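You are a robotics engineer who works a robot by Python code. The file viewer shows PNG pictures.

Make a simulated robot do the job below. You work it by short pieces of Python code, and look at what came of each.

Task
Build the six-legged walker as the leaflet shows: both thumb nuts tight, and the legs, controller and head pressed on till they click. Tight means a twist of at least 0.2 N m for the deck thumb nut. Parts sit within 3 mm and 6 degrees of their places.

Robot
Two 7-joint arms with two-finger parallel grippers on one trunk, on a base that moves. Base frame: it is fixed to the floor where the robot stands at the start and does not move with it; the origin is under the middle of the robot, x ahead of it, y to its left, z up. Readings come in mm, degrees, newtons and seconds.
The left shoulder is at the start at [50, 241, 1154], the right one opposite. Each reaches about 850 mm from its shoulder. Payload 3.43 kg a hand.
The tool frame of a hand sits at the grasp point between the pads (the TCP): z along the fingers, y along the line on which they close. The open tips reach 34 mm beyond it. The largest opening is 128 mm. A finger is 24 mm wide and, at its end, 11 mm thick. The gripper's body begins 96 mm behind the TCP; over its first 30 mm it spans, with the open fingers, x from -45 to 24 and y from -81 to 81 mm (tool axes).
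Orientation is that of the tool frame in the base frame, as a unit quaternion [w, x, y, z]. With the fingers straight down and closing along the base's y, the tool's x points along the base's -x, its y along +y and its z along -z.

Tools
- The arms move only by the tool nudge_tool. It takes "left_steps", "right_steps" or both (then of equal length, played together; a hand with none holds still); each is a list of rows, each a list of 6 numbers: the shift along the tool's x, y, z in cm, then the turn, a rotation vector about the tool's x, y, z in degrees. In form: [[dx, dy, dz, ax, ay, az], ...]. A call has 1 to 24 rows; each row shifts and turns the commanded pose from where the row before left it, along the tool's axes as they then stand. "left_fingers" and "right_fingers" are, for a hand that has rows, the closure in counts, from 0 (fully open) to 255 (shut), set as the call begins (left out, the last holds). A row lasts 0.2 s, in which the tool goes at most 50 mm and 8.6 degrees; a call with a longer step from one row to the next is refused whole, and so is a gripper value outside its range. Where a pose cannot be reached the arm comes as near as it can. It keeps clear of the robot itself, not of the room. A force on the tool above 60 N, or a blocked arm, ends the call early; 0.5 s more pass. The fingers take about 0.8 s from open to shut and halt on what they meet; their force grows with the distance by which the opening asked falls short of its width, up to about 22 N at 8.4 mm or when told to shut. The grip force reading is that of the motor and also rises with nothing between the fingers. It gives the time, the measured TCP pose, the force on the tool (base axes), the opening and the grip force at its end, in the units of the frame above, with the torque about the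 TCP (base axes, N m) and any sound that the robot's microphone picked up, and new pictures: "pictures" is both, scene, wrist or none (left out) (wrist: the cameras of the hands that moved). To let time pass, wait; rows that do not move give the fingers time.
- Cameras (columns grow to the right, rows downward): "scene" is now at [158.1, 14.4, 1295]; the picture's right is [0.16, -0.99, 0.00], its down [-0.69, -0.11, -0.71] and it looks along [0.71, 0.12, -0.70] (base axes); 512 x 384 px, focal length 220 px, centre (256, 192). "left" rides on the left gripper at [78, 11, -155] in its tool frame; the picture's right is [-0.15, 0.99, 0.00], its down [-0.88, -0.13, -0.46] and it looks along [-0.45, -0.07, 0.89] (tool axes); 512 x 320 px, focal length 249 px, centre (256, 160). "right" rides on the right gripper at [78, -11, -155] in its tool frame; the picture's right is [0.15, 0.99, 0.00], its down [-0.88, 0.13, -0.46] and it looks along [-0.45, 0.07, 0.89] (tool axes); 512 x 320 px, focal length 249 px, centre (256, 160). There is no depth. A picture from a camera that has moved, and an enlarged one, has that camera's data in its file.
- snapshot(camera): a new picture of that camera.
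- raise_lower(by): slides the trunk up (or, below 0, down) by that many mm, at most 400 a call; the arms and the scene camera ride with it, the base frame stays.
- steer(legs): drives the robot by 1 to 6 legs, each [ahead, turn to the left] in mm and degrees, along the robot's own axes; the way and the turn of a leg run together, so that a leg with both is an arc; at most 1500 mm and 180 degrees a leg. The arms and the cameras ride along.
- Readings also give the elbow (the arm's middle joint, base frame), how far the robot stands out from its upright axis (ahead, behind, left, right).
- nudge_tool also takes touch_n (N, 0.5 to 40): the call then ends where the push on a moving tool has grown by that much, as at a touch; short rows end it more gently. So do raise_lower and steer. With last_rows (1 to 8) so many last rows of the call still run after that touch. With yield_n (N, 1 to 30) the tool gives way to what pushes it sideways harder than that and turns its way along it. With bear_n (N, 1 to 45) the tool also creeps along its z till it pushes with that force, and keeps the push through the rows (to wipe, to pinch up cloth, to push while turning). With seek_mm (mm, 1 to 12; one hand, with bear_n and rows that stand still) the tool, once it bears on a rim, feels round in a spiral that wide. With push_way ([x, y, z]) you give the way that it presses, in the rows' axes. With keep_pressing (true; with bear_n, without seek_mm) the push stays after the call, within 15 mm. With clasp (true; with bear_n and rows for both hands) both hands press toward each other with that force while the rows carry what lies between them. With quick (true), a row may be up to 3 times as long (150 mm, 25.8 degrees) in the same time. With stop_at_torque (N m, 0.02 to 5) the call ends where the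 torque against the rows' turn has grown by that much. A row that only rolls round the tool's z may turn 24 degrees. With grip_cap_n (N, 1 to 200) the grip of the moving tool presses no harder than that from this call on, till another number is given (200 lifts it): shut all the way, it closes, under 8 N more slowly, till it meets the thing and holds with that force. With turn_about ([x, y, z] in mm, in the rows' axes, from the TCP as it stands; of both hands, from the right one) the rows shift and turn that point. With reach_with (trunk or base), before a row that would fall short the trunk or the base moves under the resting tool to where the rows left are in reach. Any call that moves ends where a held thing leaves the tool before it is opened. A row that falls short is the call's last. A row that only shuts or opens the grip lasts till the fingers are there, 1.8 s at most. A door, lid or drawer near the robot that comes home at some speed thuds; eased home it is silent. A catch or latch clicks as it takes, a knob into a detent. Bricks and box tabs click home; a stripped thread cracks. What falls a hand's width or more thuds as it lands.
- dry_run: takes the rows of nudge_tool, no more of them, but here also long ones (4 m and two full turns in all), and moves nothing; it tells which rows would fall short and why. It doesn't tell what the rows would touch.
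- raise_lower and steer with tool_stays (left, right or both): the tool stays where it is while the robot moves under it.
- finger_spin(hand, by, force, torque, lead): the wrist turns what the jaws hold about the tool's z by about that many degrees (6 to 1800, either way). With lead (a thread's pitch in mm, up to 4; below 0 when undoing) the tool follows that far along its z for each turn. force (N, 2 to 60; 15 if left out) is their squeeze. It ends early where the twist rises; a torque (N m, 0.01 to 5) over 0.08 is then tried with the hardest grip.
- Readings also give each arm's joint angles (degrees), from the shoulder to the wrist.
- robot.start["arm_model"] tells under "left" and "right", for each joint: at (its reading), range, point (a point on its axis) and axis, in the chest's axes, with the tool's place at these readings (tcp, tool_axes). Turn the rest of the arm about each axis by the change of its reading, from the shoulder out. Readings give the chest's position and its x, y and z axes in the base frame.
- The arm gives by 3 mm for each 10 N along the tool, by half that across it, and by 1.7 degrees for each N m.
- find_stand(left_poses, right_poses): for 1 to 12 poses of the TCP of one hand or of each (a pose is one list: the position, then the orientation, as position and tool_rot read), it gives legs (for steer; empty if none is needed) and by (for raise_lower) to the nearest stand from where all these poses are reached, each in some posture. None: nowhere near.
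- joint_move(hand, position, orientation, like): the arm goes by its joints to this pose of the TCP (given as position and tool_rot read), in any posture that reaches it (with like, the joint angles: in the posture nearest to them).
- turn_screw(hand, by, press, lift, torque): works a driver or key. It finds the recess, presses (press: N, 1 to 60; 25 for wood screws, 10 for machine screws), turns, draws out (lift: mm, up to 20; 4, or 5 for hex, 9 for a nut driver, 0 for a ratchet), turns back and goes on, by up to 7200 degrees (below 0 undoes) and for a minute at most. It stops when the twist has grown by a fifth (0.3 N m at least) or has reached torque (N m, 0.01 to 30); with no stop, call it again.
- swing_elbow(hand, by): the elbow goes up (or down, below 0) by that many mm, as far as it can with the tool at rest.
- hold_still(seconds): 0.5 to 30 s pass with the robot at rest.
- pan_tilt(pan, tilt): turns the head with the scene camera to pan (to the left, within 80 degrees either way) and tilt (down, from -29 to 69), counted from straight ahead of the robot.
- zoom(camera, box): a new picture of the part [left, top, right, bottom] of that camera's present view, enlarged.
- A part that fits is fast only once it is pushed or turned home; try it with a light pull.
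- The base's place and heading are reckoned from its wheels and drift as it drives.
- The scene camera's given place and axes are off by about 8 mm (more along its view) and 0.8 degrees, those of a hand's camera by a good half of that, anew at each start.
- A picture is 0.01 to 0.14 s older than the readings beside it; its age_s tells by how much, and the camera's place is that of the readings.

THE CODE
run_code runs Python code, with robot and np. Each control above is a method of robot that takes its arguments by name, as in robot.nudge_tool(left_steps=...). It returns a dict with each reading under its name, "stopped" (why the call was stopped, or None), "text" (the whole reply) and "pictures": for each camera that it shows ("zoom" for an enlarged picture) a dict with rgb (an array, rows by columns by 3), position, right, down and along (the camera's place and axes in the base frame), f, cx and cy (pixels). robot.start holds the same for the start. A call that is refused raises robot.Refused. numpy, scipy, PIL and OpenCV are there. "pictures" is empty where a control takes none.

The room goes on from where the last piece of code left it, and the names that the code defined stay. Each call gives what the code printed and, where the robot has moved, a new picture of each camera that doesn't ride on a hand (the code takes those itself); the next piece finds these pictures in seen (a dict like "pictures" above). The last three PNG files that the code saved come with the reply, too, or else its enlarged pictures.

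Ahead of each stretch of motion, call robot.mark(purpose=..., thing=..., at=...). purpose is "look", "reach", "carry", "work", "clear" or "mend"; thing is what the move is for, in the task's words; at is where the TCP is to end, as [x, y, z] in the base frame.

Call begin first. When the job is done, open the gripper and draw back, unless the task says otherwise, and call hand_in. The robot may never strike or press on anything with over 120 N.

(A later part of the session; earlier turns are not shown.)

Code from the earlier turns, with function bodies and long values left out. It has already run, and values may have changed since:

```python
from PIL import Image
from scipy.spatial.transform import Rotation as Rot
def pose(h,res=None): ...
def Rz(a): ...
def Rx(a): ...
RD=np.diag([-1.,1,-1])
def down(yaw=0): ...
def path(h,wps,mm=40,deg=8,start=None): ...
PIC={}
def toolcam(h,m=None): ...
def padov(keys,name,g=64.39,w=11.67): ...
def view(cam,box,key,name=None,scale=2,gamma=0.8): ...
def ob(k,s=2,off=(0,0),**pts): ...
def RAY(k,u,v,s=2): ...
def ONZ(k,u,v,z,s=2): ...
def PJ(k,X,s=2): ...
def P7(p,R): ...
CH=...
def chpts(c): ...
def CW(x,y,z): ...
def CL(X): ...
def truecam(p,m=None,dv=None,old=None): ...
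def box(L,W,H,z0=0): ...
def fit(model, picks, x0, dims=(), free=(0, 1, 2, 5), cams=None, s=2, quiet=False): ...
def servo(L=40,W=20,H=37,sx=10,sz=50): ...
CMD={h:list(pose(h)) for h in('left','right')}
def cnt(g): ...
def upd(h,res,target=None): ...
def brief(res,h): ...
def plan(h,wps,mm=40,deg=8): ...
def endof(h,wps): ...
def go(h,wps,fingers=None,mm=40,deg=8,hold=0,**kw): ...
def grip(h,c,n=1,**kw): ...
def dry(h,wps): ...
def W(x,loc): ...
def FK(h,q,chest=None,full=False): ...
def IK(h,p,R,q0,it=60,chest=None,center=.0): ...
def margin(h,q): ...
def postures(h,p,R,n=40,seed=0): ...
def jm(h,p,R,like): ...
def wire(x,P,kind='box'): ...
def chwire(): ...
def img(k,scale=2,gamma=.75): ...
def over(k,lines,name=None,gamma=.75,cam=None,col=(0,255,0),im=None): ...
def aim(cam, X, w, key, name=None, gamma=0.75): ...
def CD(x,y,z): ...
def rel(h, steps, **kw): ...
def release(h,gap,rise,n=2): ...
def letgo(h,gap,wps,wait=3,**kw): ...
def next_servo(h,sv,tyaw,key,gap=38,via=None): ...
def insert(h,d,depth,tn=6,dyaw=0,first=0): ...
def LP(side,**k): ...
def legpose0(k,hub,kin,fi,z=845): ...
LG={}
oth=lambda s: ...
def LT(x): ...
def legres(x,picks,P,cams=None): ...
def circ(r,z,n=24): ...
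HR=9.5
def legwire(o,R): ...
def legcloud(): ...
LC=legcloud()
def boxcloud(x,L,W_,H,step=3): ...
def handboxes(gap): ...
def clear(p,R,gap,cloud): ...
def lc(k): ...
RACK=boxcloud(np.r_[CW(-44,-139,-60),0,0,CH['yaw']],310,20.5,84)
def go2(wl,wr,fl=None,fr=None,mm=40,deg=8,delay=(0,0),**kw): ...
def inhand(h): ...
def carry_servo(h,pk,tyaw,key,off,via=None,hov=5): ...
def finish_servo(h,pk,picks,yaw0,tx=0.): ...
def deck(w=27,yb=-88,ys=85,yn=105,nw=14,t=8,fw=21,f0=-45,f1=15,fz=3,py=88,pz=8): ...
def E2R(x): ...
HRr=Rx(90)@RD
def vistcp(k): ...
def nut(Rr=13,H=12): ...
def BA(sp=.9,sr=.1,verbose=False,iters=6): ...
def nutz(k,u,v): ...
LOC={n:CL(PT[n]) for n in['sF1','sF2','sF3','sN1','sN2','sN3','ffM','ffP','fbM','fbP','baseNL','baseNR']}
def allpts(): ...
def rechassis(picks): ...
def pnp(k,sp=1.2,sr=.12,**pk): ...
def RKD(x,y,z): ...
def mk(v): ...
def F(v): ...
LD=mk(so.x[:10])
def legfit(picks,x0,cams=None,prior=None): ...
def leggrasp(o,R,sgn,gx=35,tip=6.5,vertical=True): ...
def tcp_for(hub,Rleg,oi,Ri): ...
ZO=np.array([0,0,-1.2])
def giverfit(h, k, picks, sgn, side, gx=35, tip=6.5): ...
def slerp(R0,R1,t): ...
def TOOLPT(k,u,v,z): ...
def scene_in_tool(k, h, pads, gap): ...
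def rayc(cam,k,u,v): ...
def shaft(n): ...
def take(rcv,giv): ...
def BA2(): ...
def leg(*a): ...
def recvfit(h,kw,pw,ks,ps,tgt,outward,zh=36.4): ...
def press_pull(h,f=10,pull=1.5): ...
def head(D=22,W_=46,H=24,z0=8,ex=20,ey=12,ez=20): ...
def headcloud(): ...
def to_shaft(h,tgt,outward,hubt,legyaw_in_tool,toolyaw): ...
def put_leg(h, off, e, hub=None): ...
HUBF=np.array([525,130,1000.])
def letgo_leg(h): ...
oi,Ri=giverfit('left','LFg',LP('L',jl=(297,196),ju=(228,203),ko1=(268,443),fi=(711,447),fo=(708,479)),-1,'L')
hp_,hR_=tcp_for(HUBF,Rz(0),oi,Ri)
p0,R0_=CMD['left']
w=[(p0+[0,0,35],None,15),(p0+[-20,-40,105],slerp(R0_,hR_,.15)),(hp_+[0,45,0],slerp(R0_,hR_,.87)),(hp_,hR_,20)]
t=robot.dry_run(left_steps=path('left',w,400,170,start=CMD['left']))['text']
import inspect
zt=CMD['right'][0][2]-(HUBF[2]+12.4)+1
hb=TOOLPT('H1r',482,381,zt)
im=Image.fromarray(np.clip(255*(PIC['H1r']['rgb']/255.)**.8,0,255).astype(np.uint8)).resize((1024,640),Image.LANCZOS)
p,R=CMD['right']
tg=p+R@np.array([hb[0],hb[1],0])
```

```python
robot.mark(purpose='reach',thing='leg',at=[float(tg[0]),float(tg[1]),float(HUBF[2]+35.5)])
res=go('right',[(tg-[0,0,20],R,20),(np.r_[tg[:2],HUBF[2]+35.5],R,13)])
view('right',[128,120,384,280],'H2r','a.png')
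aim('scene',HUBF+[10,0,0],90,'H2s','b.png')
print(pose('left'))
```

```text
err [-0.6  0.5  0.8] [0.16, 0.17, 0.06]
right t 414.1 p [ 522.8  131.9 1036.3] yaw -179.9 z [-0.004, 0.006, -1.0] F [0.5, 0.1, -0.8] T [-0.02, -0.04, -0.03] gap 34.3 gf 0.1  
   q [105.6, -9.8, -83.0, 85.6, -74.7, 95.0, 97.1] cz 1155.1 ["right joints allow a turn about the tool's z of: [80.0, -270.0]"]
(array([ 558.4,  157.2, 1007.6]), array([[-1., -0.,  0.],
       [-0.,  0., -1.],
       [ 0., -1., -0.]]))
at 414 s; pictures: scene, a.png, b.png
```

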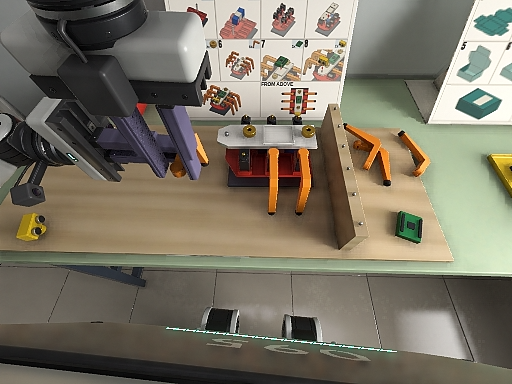

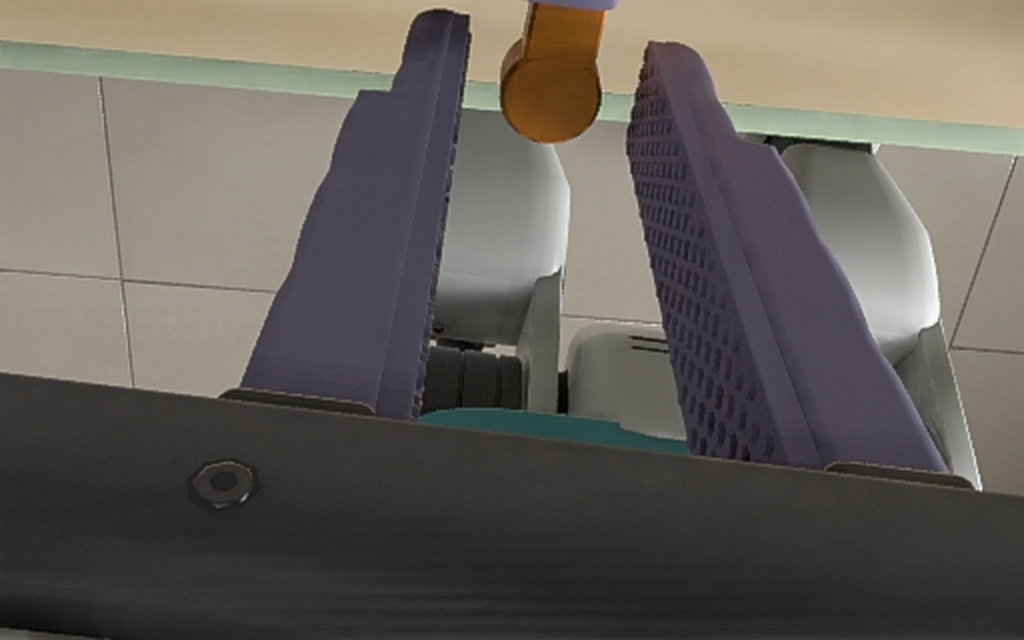

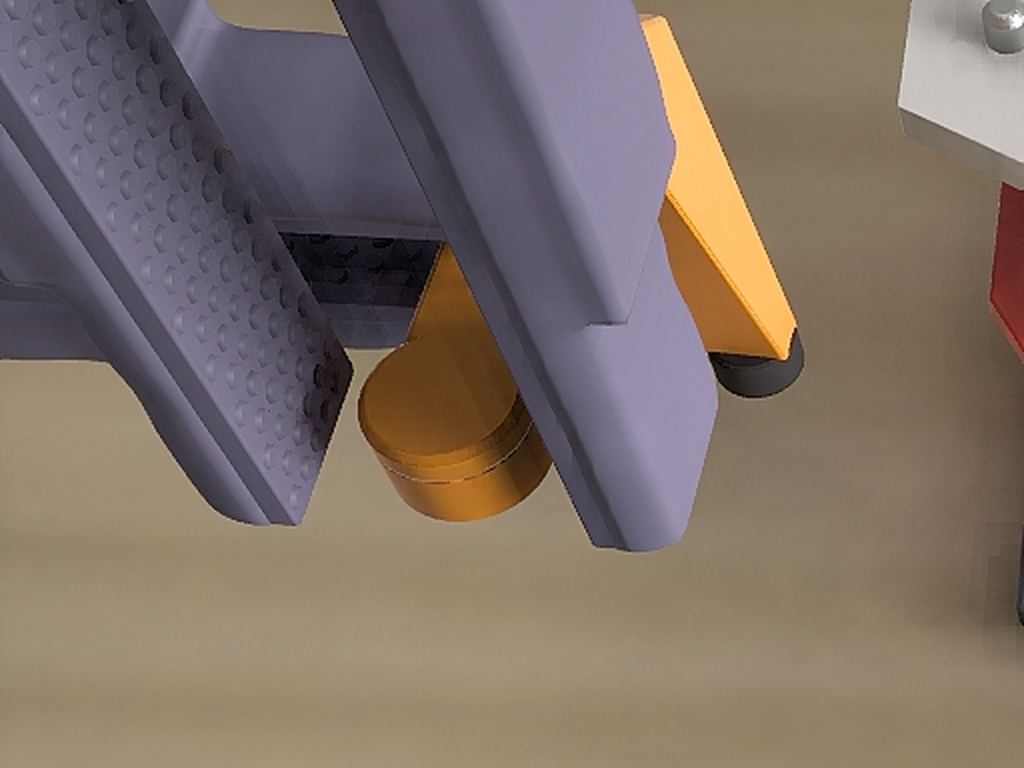

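```python
cs=scene_in_tool('H2s','right',{(-1,-1):(298,524),(1,-1):(353,370),(-1,1):(594,546)},34.3)
c1,d1=rayc(cs,'H2s',441,395)
cw=toolcam('right');c2,d2=rayc(cw,'H2r',552,99)
A=np.zeros((3,3));b=np.zeros(3)
for c,d in((c1,d1),(c2,d2)):M=np.eye(3)-np.outer(d,d);A+=M;b+=M@c
X=np.linalg.solve(A,b);print(X, [np.linalg.norm(np.cross(X-c,d)) for c,d in((c1,d1),(c2,d2))])
for z in (22,24,26):print(TOOLPT('H2r',552,99,z), c1+d1*(z-c1[2])/d1[2])
```

```text
scene shift [ 0.2 -0.7  0.1] [2.0, 1.0, 2.0, -2.0, -5.0, -0.0]
[ 0.9 -0.2 23. ] [np.float64(0.07533242629037318), np.float64(0.07533242629035748)]
[ 1.3 -0.2 22. ] [ 0.2  0.3 22. ]
[ 0.5 -0.  24. ] [ 1.6 -0.8 24. ]
[-0.3  0.2 26. ] [ 3.  -1.8 26. ]
at 414 s; pictures: none, as the robot has not moved
```

```python
robot.mark(purpose='reach',thing='leg',at=CMD['right'][0].tolist())
res=take('right','left')
view('right',[156,40,356,165],'H3r','a.png')
aim('scene',HUBF+[30,0,-10],110,'H3s','b.png')
print(leg(*LD))
```

```text
right t 414.6 p [ 522.8  132.1 1036.3] yaw -179.9 z [-0.006, 0.008, -1.0] F [0.3, 0.7, 0.1] T [0.0, 0.0, 0.02] gap 19.3 gf 21.7  
   q [105.6, -9.8, -82.9, 85.6, -74.7, 94.9, 97.1] cz 1155.1 ["right joints allow a turn about the tool's z of: [80.0, -270.0]"]
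left t 415.4 p [ 558.4  157.  1007.6] yaw 26.9 z [0.013, -1.0, -0.003] F [-0.6, 0.2, 0.6] T [-0.06, 0.02, -0.02] gap 25.9 gf 0.2  
   q [0.7, 55.1, -6.8, 113.1, 141.7, -66.7, 9.2] cz 1155.1 ["left joints allow a turn about the tool's z of: [210.0, -180.0]"]
{'kinL': (np.float64(51.250530610574025), np.float64(6.66489439400125), np.float64(0.0)), 'ko1L': (np.float64(59.66431440724137), np.float64(6.66489439400125), np.float64(12.39470061263411)), 'ko2L': (np.float64(70.14362574211549), np.float64(6.66489439400125), np.float64(3.633582938449753)), 'jlL': (np.float64(7.657480868765515), np.float64(6.66489439400125), np.float64(0.0)), 'juL': (np.float64(7.657480868765515), np.float64(6.66489439400125), np.float64(12.39470061263411)), 'fiL': (np.float64(73.28575318508078), np.float64(6.66489439400125), np.float64(-75.87375068369963)), 'foL': (np.float64(80.7463135586823), np.float64(6.66489439400125), np.float64(-75.87375068369963)), 'kinR': (np.float64(51.250530610574025), np.float64(-6.66489439400125), np.float64(0.0)), 'ko1R': (np.float64(59.66431440724137), np.float64(-6.66489439400125), np.float64(12.39470061263411)), 'ko2R': (np.float64(70.14362574211549), np.float64(-6.66489439400125), np.float64(3.633582938449753)), 'jlR': (np.float64(7.657480868765515), np.float64(-6.66489439400125), np.float64(0.0)), 'juR': (np.float64(7.657480868765515), np.float64(-6.66489439400125), np.float64(12.39470061263411)), 'fiR': (np.float64(73.28575318508078), np.float64(-6.66489439400125), np.float64(-75.87375068369963)), 'foR': (np.float64(80.7463135586823), np.float64(-6.66489439400125), np.float64(-75.87375068369963)), 'hole': (0, 0, 0), 'hc': (0, 0, np.float64(12.39470061263411))}
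at 415 s; pictures: scene, a.png, b.png
```

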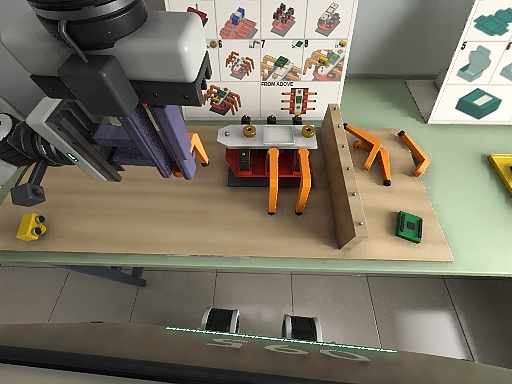

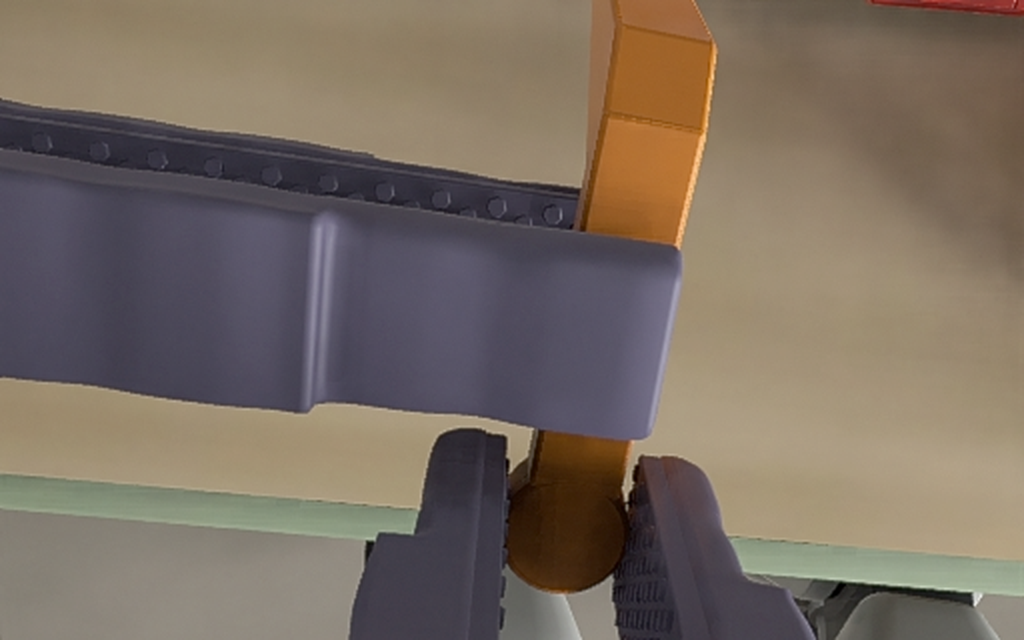

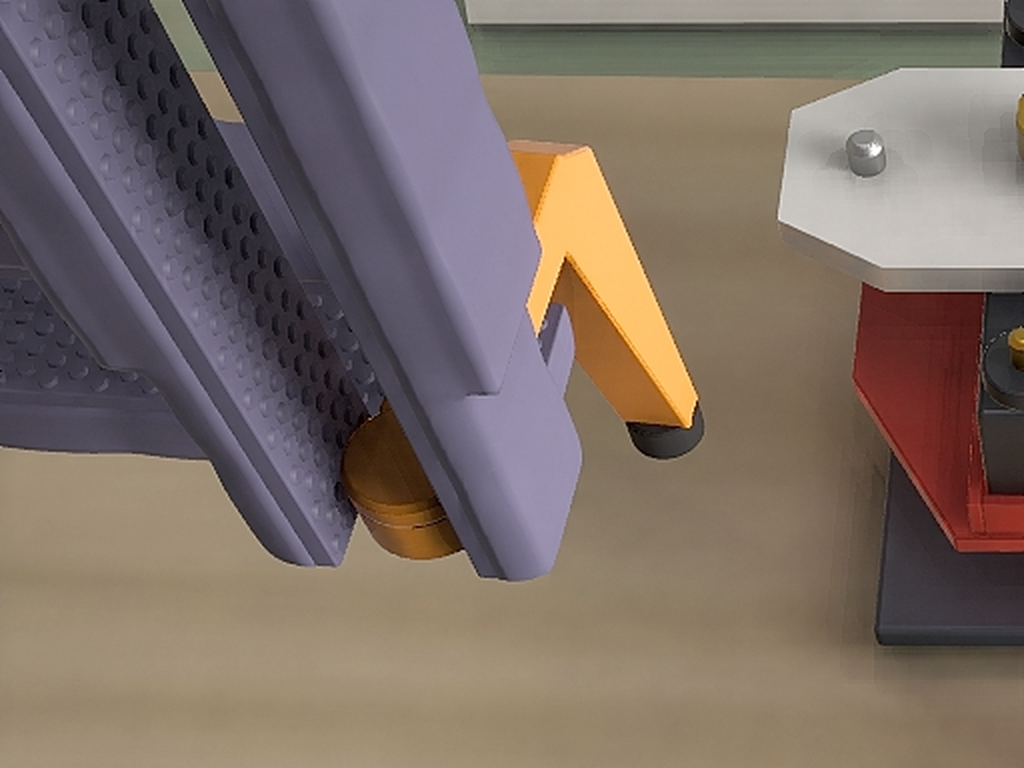

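```python
pk={'H3r':dict(ko1L=(609,115),ko1R=(705,130),ko2L=(622,27),ko2R=(716,44),hc=(567,537)),'H3s':dict(ko2R=(592,146),ko1R=(557,154),kinR=(567,254),fiR=(687,427),foR=(698,403),fiL=(623,420))}
x0=np.r_[0.9,0,35.4,Rot.from_matrix(Rx(180)).as_rotvec()]
x=legfit(pk,x0,cams=inhand('right'),prior=(np.array([1,1,1.]),np.array([1,1,5.])))
oi,Ri=LT(x);print(Rot.from_matrix(Rx(180).T@Ri).as_euler('xyz',degrees=True))
print({k:np.round(v,1).tolist() for k,v in LOC.items()})
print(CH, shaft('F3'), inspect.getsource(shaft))
```

```text
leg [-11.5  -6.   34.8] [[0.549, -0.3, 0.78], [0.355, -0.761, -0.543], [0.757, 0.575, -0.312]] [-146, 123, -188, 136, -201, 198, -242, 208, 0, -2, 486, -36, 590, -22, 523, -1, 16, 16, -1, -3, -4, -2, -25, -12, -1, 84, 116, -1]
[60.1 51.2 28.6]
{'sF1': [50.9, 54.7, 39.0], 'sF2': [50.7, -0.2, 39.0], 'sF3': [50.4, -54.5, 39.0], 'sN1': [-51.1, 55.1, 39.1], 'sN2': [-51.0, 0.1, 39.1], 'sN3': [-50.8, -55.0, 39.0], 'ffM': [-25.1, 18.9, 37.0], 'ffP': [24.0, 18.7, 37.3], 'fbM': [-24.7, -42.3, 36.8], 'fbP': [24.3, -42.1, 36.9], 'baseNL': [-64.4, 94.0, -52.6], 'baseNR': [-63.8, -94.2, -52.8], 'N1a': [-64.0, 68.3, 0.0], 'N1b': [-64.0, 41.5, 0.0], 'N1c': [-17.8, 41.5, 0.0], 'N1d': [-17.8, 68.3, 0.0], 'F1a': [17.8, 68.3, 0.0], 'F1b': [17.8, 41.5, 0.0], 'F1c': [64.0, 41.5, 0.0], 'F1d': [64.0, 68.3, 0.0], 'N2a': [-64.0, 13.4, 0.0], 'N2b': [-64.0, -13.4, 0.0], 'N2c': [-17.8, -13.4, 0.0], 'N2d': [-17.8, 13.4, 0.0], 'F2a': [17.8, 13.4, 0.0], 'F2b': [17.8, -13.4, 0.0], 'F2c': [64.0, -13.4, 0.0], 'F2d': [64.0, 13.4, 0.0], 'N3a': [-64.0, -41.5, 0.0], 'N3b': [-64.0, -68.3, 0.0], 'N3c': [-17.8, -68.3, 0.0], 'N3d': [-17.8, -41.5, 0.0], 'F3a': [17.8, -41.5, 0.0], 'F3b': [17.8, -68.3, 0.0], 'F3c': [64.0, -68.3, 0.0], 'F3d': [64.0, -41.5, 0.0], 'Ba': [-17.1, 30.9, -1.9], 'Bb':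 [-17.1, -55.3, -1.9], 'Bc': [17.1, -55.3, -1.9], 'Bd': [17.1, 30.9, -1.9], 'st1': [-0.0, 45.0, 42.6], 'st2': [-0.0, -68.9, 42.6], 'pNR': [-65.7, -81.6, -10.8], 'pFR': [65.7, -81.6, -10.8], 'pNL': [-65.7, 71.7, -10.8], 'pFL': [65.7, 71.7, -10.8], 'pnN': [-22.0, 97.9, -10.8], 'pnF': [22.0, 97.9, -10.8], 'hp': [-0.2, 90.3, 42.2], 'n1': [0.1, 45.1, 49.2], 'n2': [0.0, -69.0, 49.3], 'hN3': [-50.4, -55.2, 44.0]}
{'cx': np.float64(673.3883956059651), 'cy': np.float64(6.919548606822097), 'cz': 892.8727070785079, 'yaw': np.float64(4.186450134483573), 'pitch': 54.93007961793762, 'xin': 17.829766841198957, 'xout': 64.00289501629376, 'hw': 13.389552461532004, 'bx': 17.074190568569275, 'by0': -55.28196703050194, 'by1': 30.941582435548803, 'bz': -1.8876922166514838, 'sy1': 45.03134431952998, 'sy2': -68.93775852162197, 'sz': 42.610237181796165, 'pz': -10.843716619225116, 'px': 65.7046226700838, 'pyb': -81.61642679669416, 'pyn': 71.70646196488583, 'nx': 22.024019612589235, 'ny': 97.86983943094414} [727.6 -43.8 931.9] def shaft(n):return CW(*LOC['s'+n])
at 415 s; pictures: none, as the robot has not moved
```

```python
cs=scene_in_tool('H3s','right',{(-1,-1):(331,566),(-1,1):(481,576)},19.3)
cams=lambda k: cs if k=='H3s' else toolcam('right')
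x=legfit(pk,x0,cams=cams,prior=(np.array([1,1,1.]),np.array([1,1,5.])))
oi,Ri=LT(x);print(Rot.from_matrix(Rx(180).T@Ri).as_euler('xyz',degrees=True))
tR=down(CH['yaw']+180);print(tR)
```

```text
scene shift [ 0.3 -0.5  0.2] [7.0, 0.0, -7.0, -0.0]
leg [ 0.8  0.5 35.3] [[0.999, 0.034, -0.005], [0.034, -0.999, -0.0], [-0.005, -0.0, -1.0]] [-2, -1, 2, 3, -2, -3, 2, 0, 0, 1, -2, 2, 3, 2, -1, -4, 1, 1, -1, -5, 0, 2, 0, 1, 0, 0, -1, -1]
[ 0.  -0.3 -2. ]
[[ 1.   0.1  0. ]
 [ 0.1 -1.   0. ]
 [ 0.   0.  -1. ]]
at 415 s; pictures: none, as the robot has not moved
```

```python
view('scene',[170,0,380,157.5],'LF1','a.png')
print([ (k,p['cam']) for k,p in PIC.items()][:40])
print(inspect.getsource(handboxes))
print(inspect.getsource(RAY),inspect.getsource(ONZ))
```

```text
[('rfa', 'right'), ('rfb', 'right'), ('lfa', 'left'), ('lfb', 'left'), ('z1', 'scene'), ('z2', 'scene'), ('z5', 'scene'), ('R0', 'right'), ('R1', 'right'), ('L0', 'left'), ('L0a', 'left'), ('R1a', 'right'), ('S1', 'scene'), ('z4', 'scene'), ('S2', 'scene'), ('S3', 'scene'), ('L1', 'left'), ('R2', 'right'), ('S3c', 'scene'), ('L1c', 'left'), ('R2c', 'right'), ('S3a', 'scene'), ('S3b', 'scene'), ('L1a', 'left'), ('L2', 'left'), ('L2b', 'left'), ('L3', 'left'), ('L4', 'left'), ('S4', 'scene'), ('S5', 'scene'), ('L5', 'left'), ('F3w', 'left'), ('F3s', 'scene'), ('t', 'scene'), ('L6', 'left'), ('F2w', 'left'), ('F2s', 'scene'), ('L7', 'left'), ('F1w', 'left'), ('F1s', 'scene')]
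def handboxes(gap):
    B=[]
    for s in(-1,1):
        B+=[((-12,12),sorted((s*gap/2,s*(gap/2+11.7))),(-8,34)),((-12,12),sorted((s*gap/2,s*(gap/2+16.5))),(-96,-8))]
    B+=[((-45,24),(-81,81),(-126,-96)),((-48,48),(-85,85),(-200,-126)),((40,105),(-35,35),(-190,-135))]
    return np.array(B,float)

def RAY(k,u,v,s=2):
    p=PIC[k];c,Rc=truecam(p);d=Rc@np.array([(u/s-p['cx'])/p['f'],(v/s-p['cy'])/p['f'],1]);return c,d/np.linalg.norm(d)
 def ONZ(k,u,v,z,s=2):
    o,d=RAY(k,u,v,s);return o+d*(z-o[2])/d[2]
at 415 s; pictures: a.png
```

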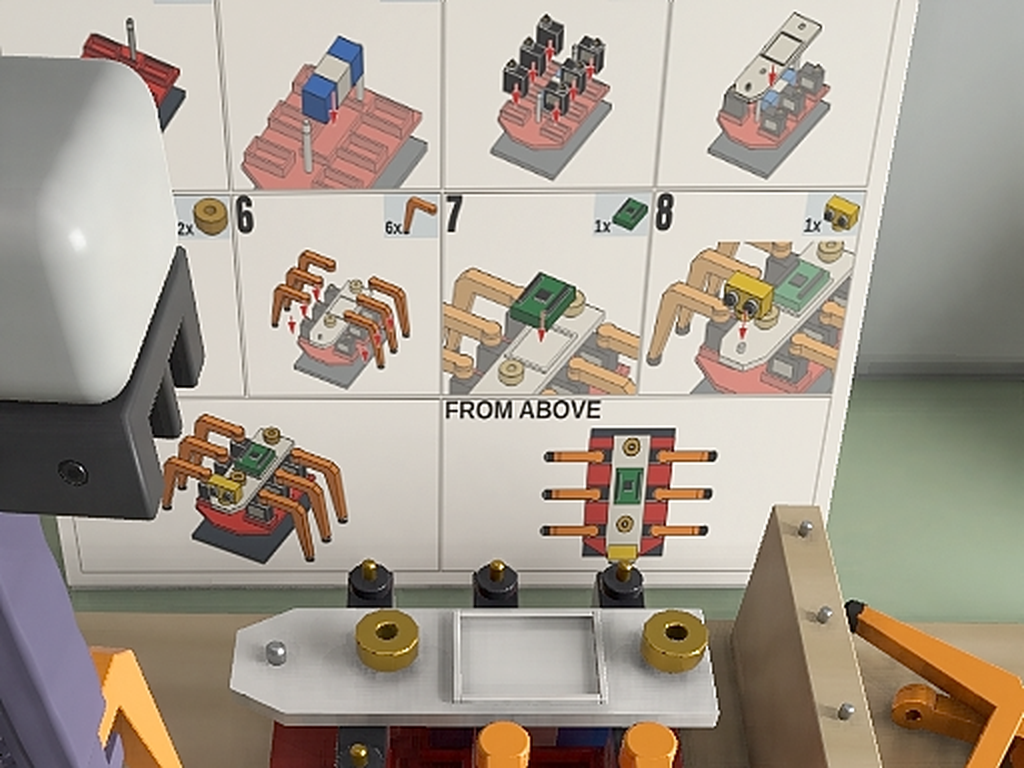

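```python
a=ONZ('LF1',70,586,823);b=ONZ('LF1',760,588,823);print(a,b)
e=(b-a)/np.linalg.norm(b-a)
o,d1=RAY('LF1',830,510);_,d2=RAY('LF1',920,2);n=np.cross(d1,d2);u=np.cross(n,e);u/=np.linalg.norm(u);u*=np.sign(u[2]);print('up',u)
N=np.cross(e,u)
for d in(d1,d2):print(o+d*((a-o)@N)/(d@N))
LEAF=np.array([a+e*s+u*t for s in np.arange(-20,380,10) for t in np.arange(0,420,10)])
tR=down(CH['yaw']+182);tp=shaft('F3')+[0,0,9]-tR@oi+ZO;print(tp,clear(tp-[0,0,16],tR,34,LEAF))
Lw=(LC@Ri.T+oi)@tR.T+tp-[0,0,16];print('leg-leaflet',np.min(np.abs((Lw-a)@N)),Lw.max(0),Lw.min(0))
p,R=CMD['right']
wr=[(p+[10,-12,42],R),(np.r_[tp[:2]+[-25,20],p[2]+42],tR),(tp+[0,0,60],tR),(tp,tR,25)]
dry('right',wr)
```

```text
[812.9 251.5 823. ] [ 840.8 -136.9  823. ]
up [0.5 0.  0.9]
[ 863.8 -166.6  858.5]
[ 970.9 -159.  1041. ]
[726.8 -43.4 975. ] 132.7
leg-leaflet 26.812818893770743 [811.4 -30.7 935.7] [718.1 -53.3 838. ]
every row is in reach
at 415 s; pictures: scene
```

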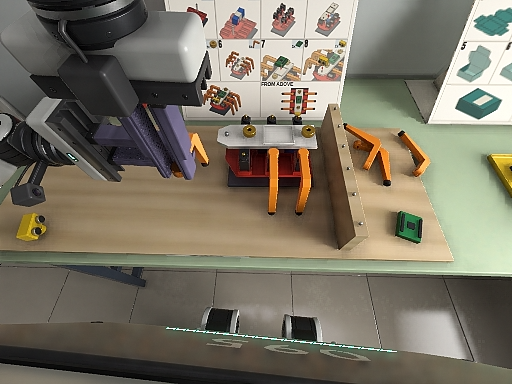

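```python
p,R=CMD['right']
wr=[(p+[0,-28,0],R,20),(p+[8,-48,42],R),(np.r_[tp[:2]+[-20,15],p[2]+42],tR),(tp+[0,0,65],tR),(tp,tR,25)]
dry('right',wr)
robot.mark(purpose='carry',thing='leg',at=tp.tolist())
res=go('right',wr)
view('right',[96,20,416,220],'F3lw','a.png')
aim('scene',shaft('F3')+[0,0,0],70,'F3ls','b.png')
aim('scene',CW(0,0,30),130,'F3ls2','c.png')
```

```text
every row is in reach
   err [0.1 0.7 1.3] [0.11, 0.01, 0.24]
right t 418.8 p [726.9 -42.7 976.3] yaw -173.6 z [-0.0, 0.002, -1.0] F [-0.4, -0.1, -0.7] T [-0.02, -0.01, 0.04] gap 19.3 gf 22.2  
   q [97.3, 12.9, -90.6, 71.9, -83.5, 93.1, 52.8] cz 1154.1 ["right joints allow a turn about the tool's z of: [120.0, -220.0]"]
at 419 s; pictures: scene, a.png, b.png, c.png
```

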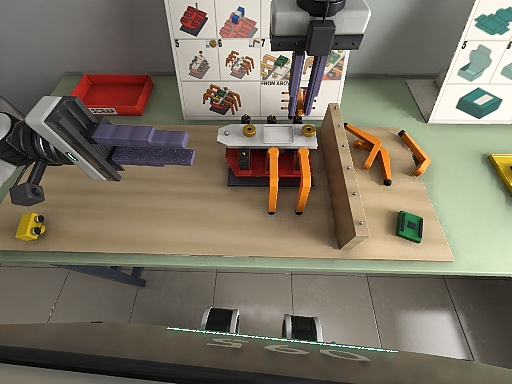

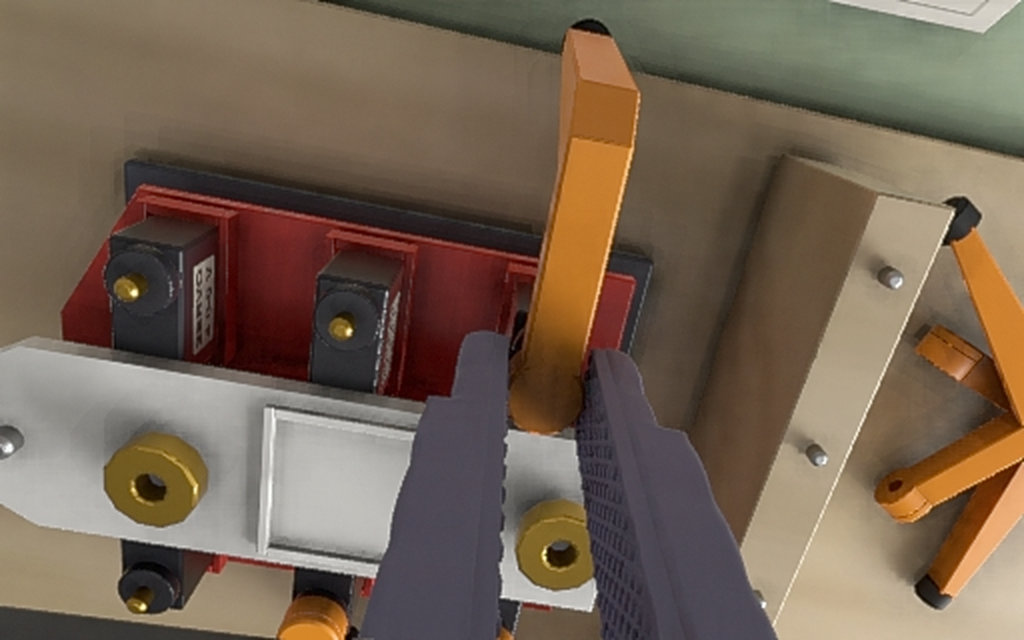

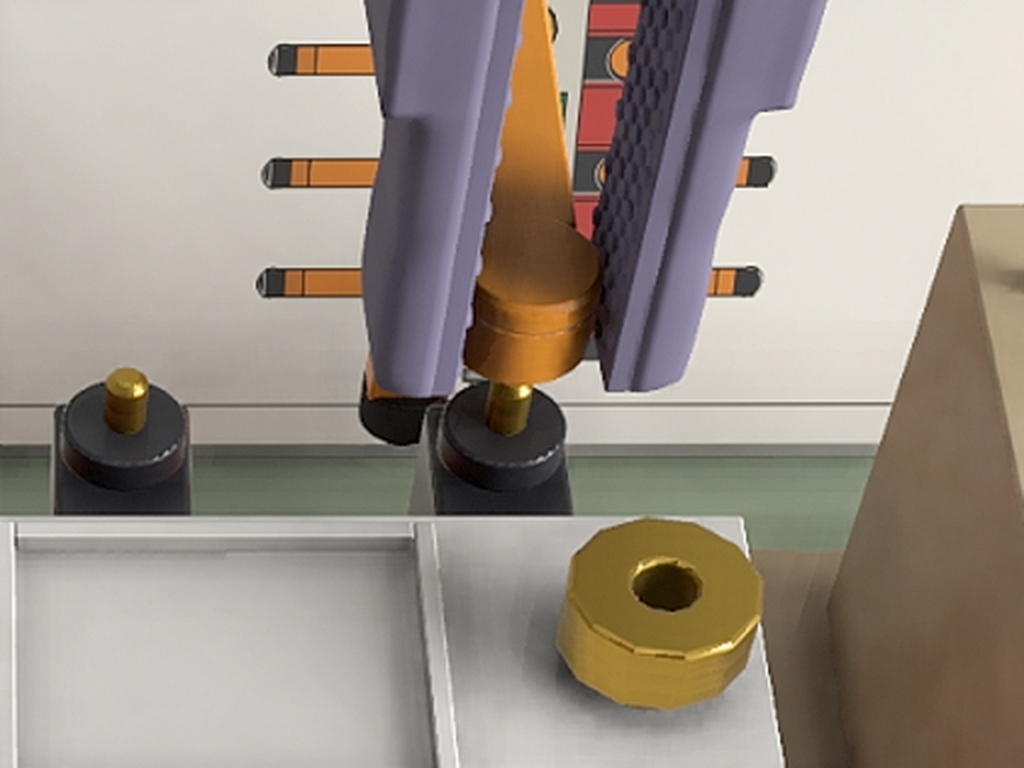

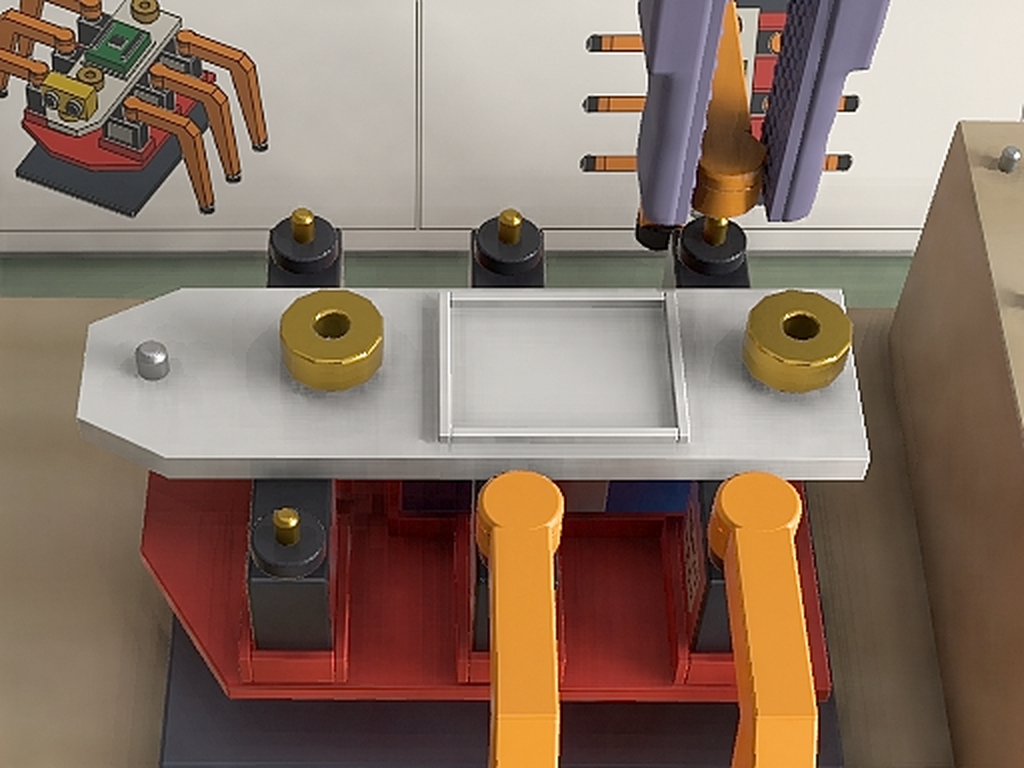

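```python
pnp('F3lw',sF1=(127,289),sF2=(341,327),sN1=(138,601),n1=(151,486),n2=(561,556),ffP=(267,406),ffM=(258,553))
pnp('F3ls2',sF1=(302,214),sF2=(510,215),sN1=(286,515),n1=(332,324),n2=(799,325),hp=(151,351),ffP=(440,292),ffM=(439,434),fbP=(675,292),fbM=(688,435))
print(PIC['F3ls']['view'],PIC['F3ls2']['view'])
off,e=recvfit('right','F3lw',dict(ko1L=(570,137),ko1R=(633,147),ko2L=(579,82),ko2R=(638,92),hc=(546,398)),'F3ls',dict(hc=(538,263)),'F3',0,zh=35.3)
o=CW(*(LOC['sF3']+off));Rl=Rz(CH['yaw'])@Rot.from_euler('xyz',e,degrees=True).as_matrix()
sh=[circ(2.7,z)+shaft(n) for n in('F2','F3') for z in(0,-7)]
over('F3ls',legwire(o,Rl)+sh,'a.png');over('F3lw',legwire(o,Rl)+sh,'b.png')
```

```text
F3lw dv [-0.78, -1.14, 0.57, 0.01, 0.07, 0.06] res [0, 0, 1, 1, -2, 5, 1, 0, 1, -3, -1, 0, 0, -1]
F3ls2 dv [-1.17, 0.01, 0.49, 0.06, 0.02, -0.07] res [0, 0, 0, -1, -1, -1, 0, 1, 1, 0, 0, -4, -1, 0, -1, 3, 0, 0, 2, 2]
('scene', (np.float64(343.9), np.float64(6.0), np.float64(1272.9))) ('scene', (np.float64(343.9), np.float64(6.0), np.float64(1272.9)))
leg [726.5 -44.1 940.2] [[0.996, 0.09, -0.004], [-0.09, 0.996, 0.0], [0.004, 0.0, 1.0]] [0, -1, 0, 1, -1, -1, 1, 0, 3, 3, -1, 0, 0, -1, -1, 0, 0, 0]
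hub-shaft [-1.17, -0.26, 8.32] roll pitch yaw [0.  0.2 1. ] hub in tool [ 0.4  1.2 36. ]
at 419 s; pictures: a.png, b.png
```

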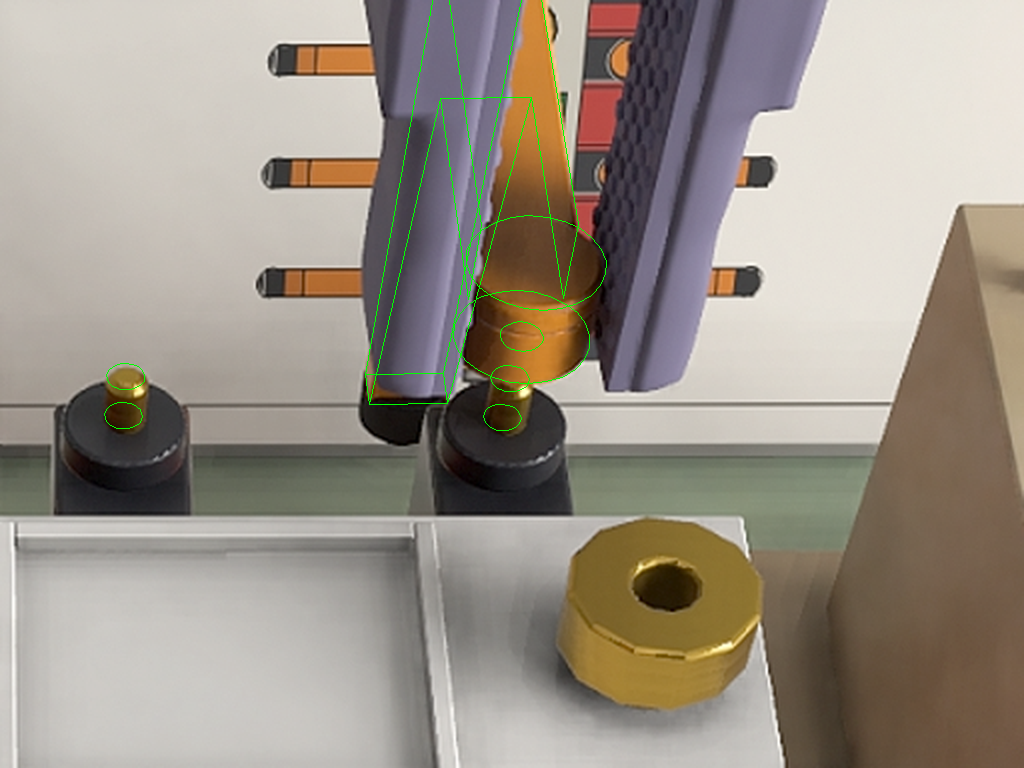

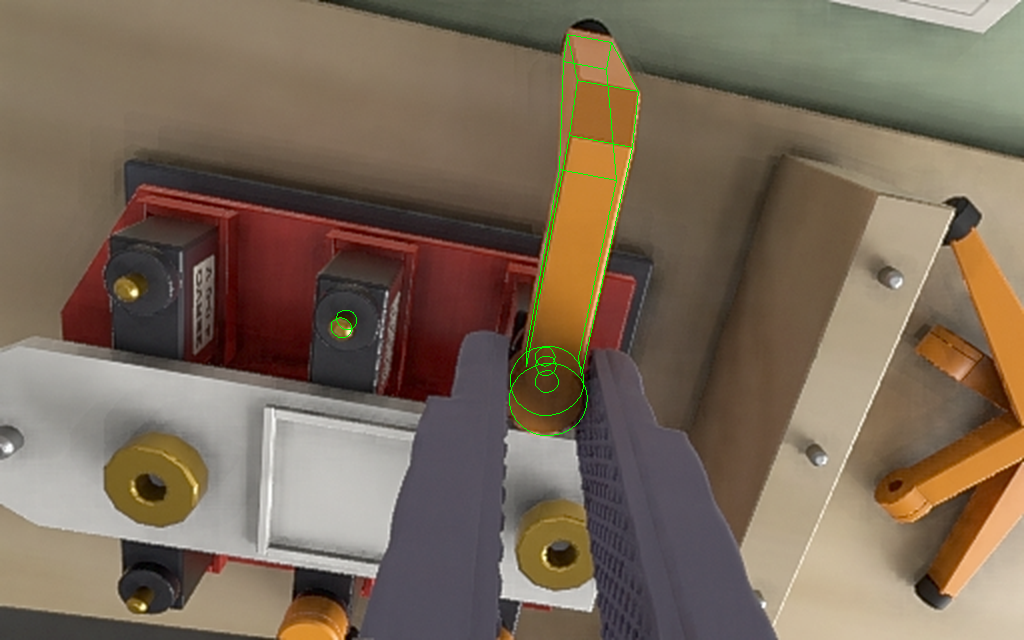

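```python
LOC['sF3']=np.array(LOC['sF3'],float)+[0,-.5,0];off[1]+=.5
res=put_leg('right',off,e)
aim('scene',shaft('F3')+[0,0,0],70,'F3ms','a.png')
view('right',[96,20,416,220],'F3mw','b.png')
```

```text
right t 420.7 p [727.2 -45.6 960.4] yaw -174.6 z [0.0, 0.0, -1.0] F [-1.2, 0.4, -1.9] T [-0.02, -0.02, 0.0] gap 19.3 gf 21.8 STOP stopped in row 6 (right hand): the force on the tool changed by as much as was asked; the commanded pose now lies on the row's line, as far along as the tool got
   q [96.0, 13.1, -91.4, 72.3, -84.5, 91.7, 53.9] cz 1153.9 ["right joints allow a turn about the tool's z of: [120.0, -220.0]", 'heard: snap', "stopped in row 6 (right hand): the force on the tool changed by as much as was asked; the commanded pose now lies on the row's line, as far along as the tool got"]
moved [  0.2  -2.4 -15. ] local [ 49.8 -56.3  67.5]
at 421 s; pictures: scene, a.png, b.png
```

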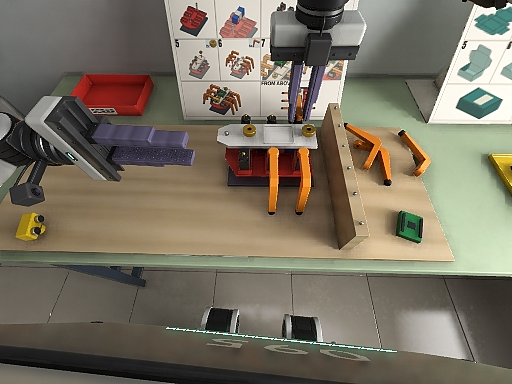

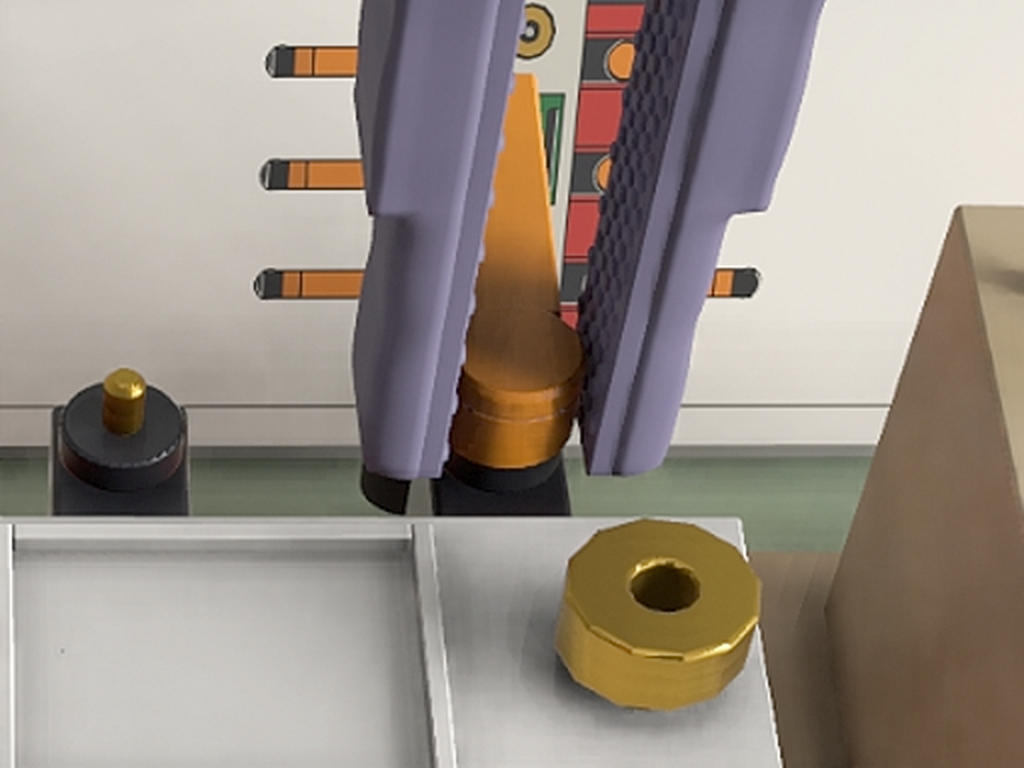

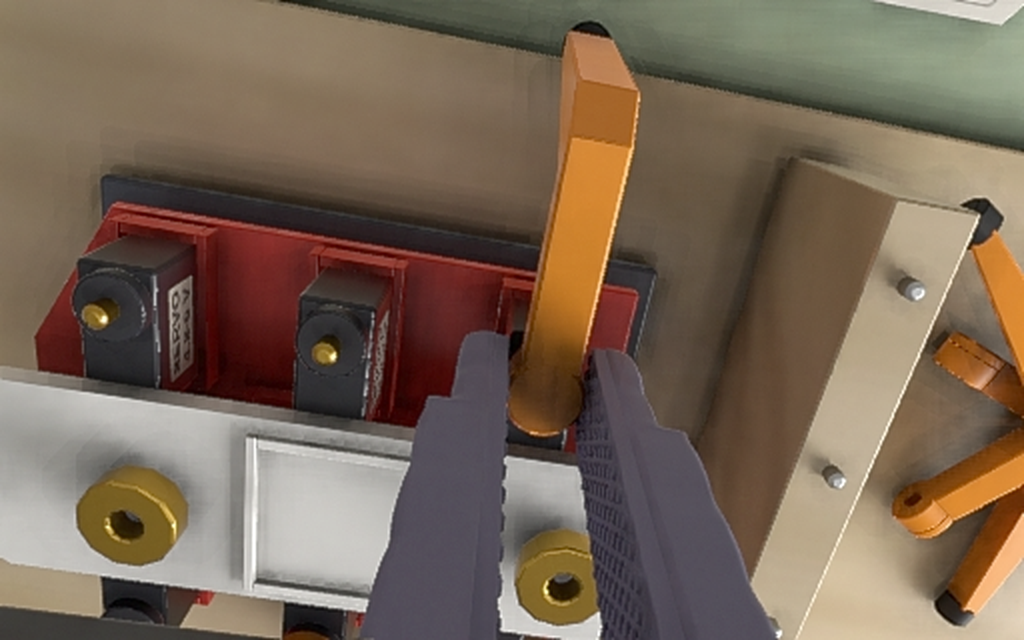

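```python
aim('scene',[700,-240,840],120,'RS1','a.png')
L=[]
for k in 'ABC':L+=legwire(*LT(LG[k]))
over('RS1',L,'b.png')
for k in 'ABC':
    o,Rl=LT(LG[k]);print(k,o,np.round(Rl.T,2).tolist())
    for sgn in(1,-1):
      for vert in (False,True):
        g,Rg=leggrasp(o,Rl,sgn,vertical=vert);print('  ',sgn,vert,g,'yaw %.0f'%np.degrees(np.arctan2(-Rg[0,1],Rg[1,1])),np.round(Rg[:,2],2).tolist(),{j:clear(g,Rg,26,lc(j)) for j in 'ABC'},'rack',clear(g,Rg,26,RACK),'leaf',clear(g,Rg,26,LEAF),'tipz',min((g+Rg@np.array([a,b,34]))[2] for a in(-12,12) for b in(-24.7,24.7)))
print(HRr if 'HRr' in globals() else None, RD)
```

```text
A [ 673.3 -317.7  846.5] [[0.73, -0.63, -0.28], [0.03, -0.37, 0.93], [-0.68, -0.69, -0.25]]
   1 False [ 695.6 -353.9  861. ] yaw 135 [-0.03, 0.37, -0.93] {'A': 5.6, 'B': 77.9, 'C': 51.1} rack 175.1 leaf 242.3 tipz 819.96333755873
   1 True [ 694.7 -343.8  862.9] yaw 135 [0.0, 0.0, -1.0] {'A': 3.2, 'B': 74.9, 'C': 51.5} rack 121.9 leaf 220.9 tipz 828.8999349167523
   -1 False [ 695.6 -353.9  861. ] yaw -45 [-0.03, 0.37, -0.93] {'A': 5.6, 'B': 77.9, 'C': 51.1} rack 175.1 leaf 242.3 tipz 819.96333755873
   -1 True [ 694.7 -343.8  862.9] yaw -45 [0.0, 0.0, -1.0] {'A': 3.2, 'B': 74.9, 'C': 51.5} rack 129.4 leaf 221.4 tipz 828.8999349167523
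B [ 685.1 -211.4  837.5] [[0.87, -0.4, 0.28], [-0.23, 0.17, 0.96], [-0.43, -0.9, 0.06]]
   1 False [ 706.7 -226.   874.1] yaw 155 [0.23, -0.17, -0.96] {'A': 66.7, 'B': 5.6, 'C': -3.3} rack 33.3 leaf 143.3 tipz 836.732849488741
   1 True [ 713.1 -230.7  875.3] yaw 155 [0.0, 0.0, -1.0] {'A': 67.1, 'B': 3.0, 'C': -4.1} rack 55.8 leaf 143.3 tipz 841.2826198516138
   -1 False [ 706.7 -226.   874.1] yaw -25 [0.23, -0.17, -0.96] {'A': 66.7, 'B': 5.6, 'C': -3.3} rack 39.1 leaf 143.3 tipz 836.732849488741
   -1 True [ 713.1 -230.7  875.3] yaw -25 [0.0, 0.0, -1.0] {'A': 67.1, 'B': 3.0, 'C': -4.1} rack 56.3 leaf 134.5 tipz 841.2826198516138
C [ 735.5 -199.6  841.6] [[-0.26, -0.96, -0.05], [0.02, 0.05, -1.0], [0.96, -0.26, 0.01]]
   1 False [ 731.4 -236.2  867.3] yaw -105 [0.02, 0.05, -1.0] {'A': 56.3, 'B': -5.7, 'C': 5.6} rack 71.0 leaf 138.2 tipz 832.5394959583867
   1 True [ 732.1 -234.9  867.4] yaw -105 [0.0, 0.0, -1.0] {'A': 56.5, 'B': -5.6, 'C': 5.4} rack 66.6 leaf 133.7 tipz 833.3735294915145
   -1 False [ 731.4 -236.2  867.3] yaw 75 [0.02, 0.05, -1.0] {'A': 56.3, 'B': -5.7, 'C': 5.6} rack 58.9 leaf 138.2 tipz 832.5394959583867
   -1 True [ 732.1 -234.9  867.4] yaw 75 [0.0, 0.0, -1.0] {'A': 56.5, 'B': -5.6, 'C': 5.4} rack 54.7 leaf 131.4 tipz 833.3735294915145
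[[-1.  0.  0.]
 [ 0.  0.  1.]
 [ 0.  1. -0.]] [[-1.  0.  0.]
 [ 0.  1.  0.]
 [ 0.  0. -1.]]
at 421 s; pictures: a.png, b.png
```

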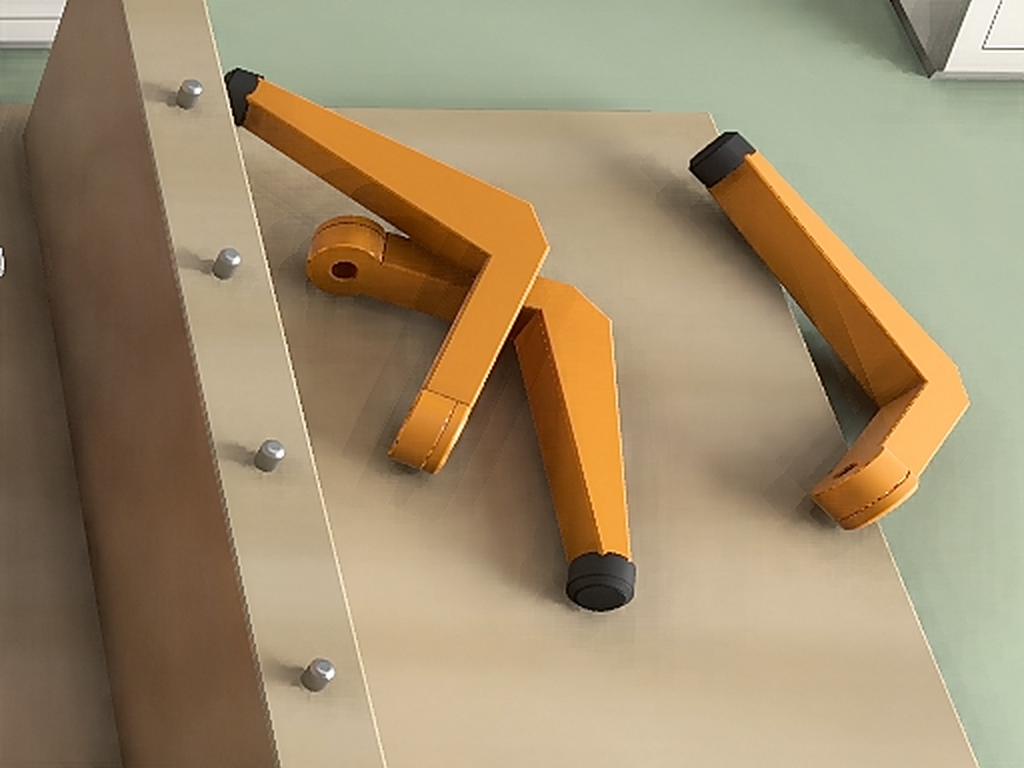

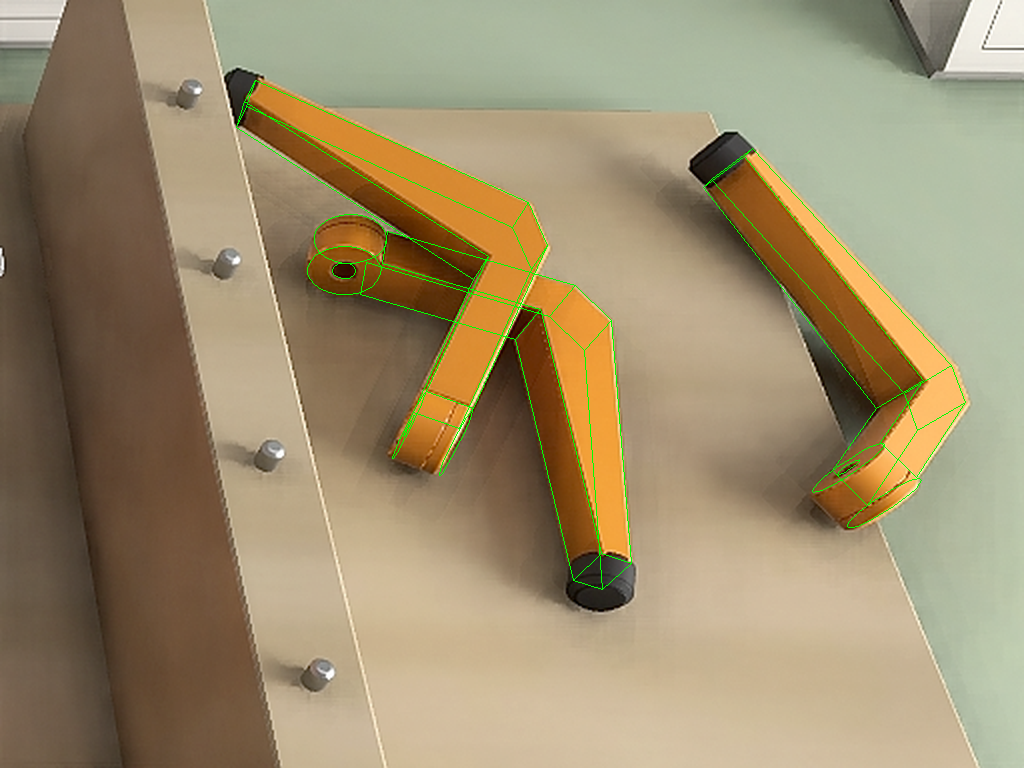

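```python
g,Rg=leggrasp(*LT(LG['B']),1,gx=32,vertical=False);hov=g-Rg[:,2]*55
p,R=CMD['right']
wr=[(p+[0,0,30],R,30),(np.array([700,-185,990.]),slerp(R,Rg,.8)),(hov,Rg,30)]
dry('right',wr+[(g,Rg)])
letgo_leg('right')
robot.mark(purpose='reach',thing='leg',at=hov.tolist())
res=go('right',wr,fingers=cnt(28))
view('right',[106,40,406,227.5],'B1r','a.png')
aim('scene',[700,-240,840],120,'B1s','b.png')
aim('scene',CW(0,0,30),130,'F3done','c.png')
```

```text
every row is in reach
right t 421.5 p [727.7 -43.3 960. ] yaw -174.6 z [0.0, 0.0, -1.0] F [-0.6, -0.3, -0.2] T [0.01, 0.04, 0.01] gap 33.9 gf 0.0  
   q [96.0, 13.0, -91.4, 72.1, -84.5, 91.7, 53.9] cz 1154.1 ["right joints allow a turn about the tool's z of: [120.0, -220.0]"]
   err [ 0.3 -0.3 -0.8] [0.15, 0.03, 0.16]
right t 423.8 p [ 691.6 -215.6  925.1] yaw 154.8 z [0.233, -0.169, -0.958] F [-0.1, 0.2, 0.3] T [0.01, 0.01, -0.01] gap 28.3 gf 0.2  
   q [96.4, 43.0, -98.1, 108.4, -103.1, 88.3, 90.8] cz 1154.1 ["right joints allow a turn about the tool's z of: [80.0, -260.0]"]
at 424 s; pictures: scene, a.png, b.png, c.png
```

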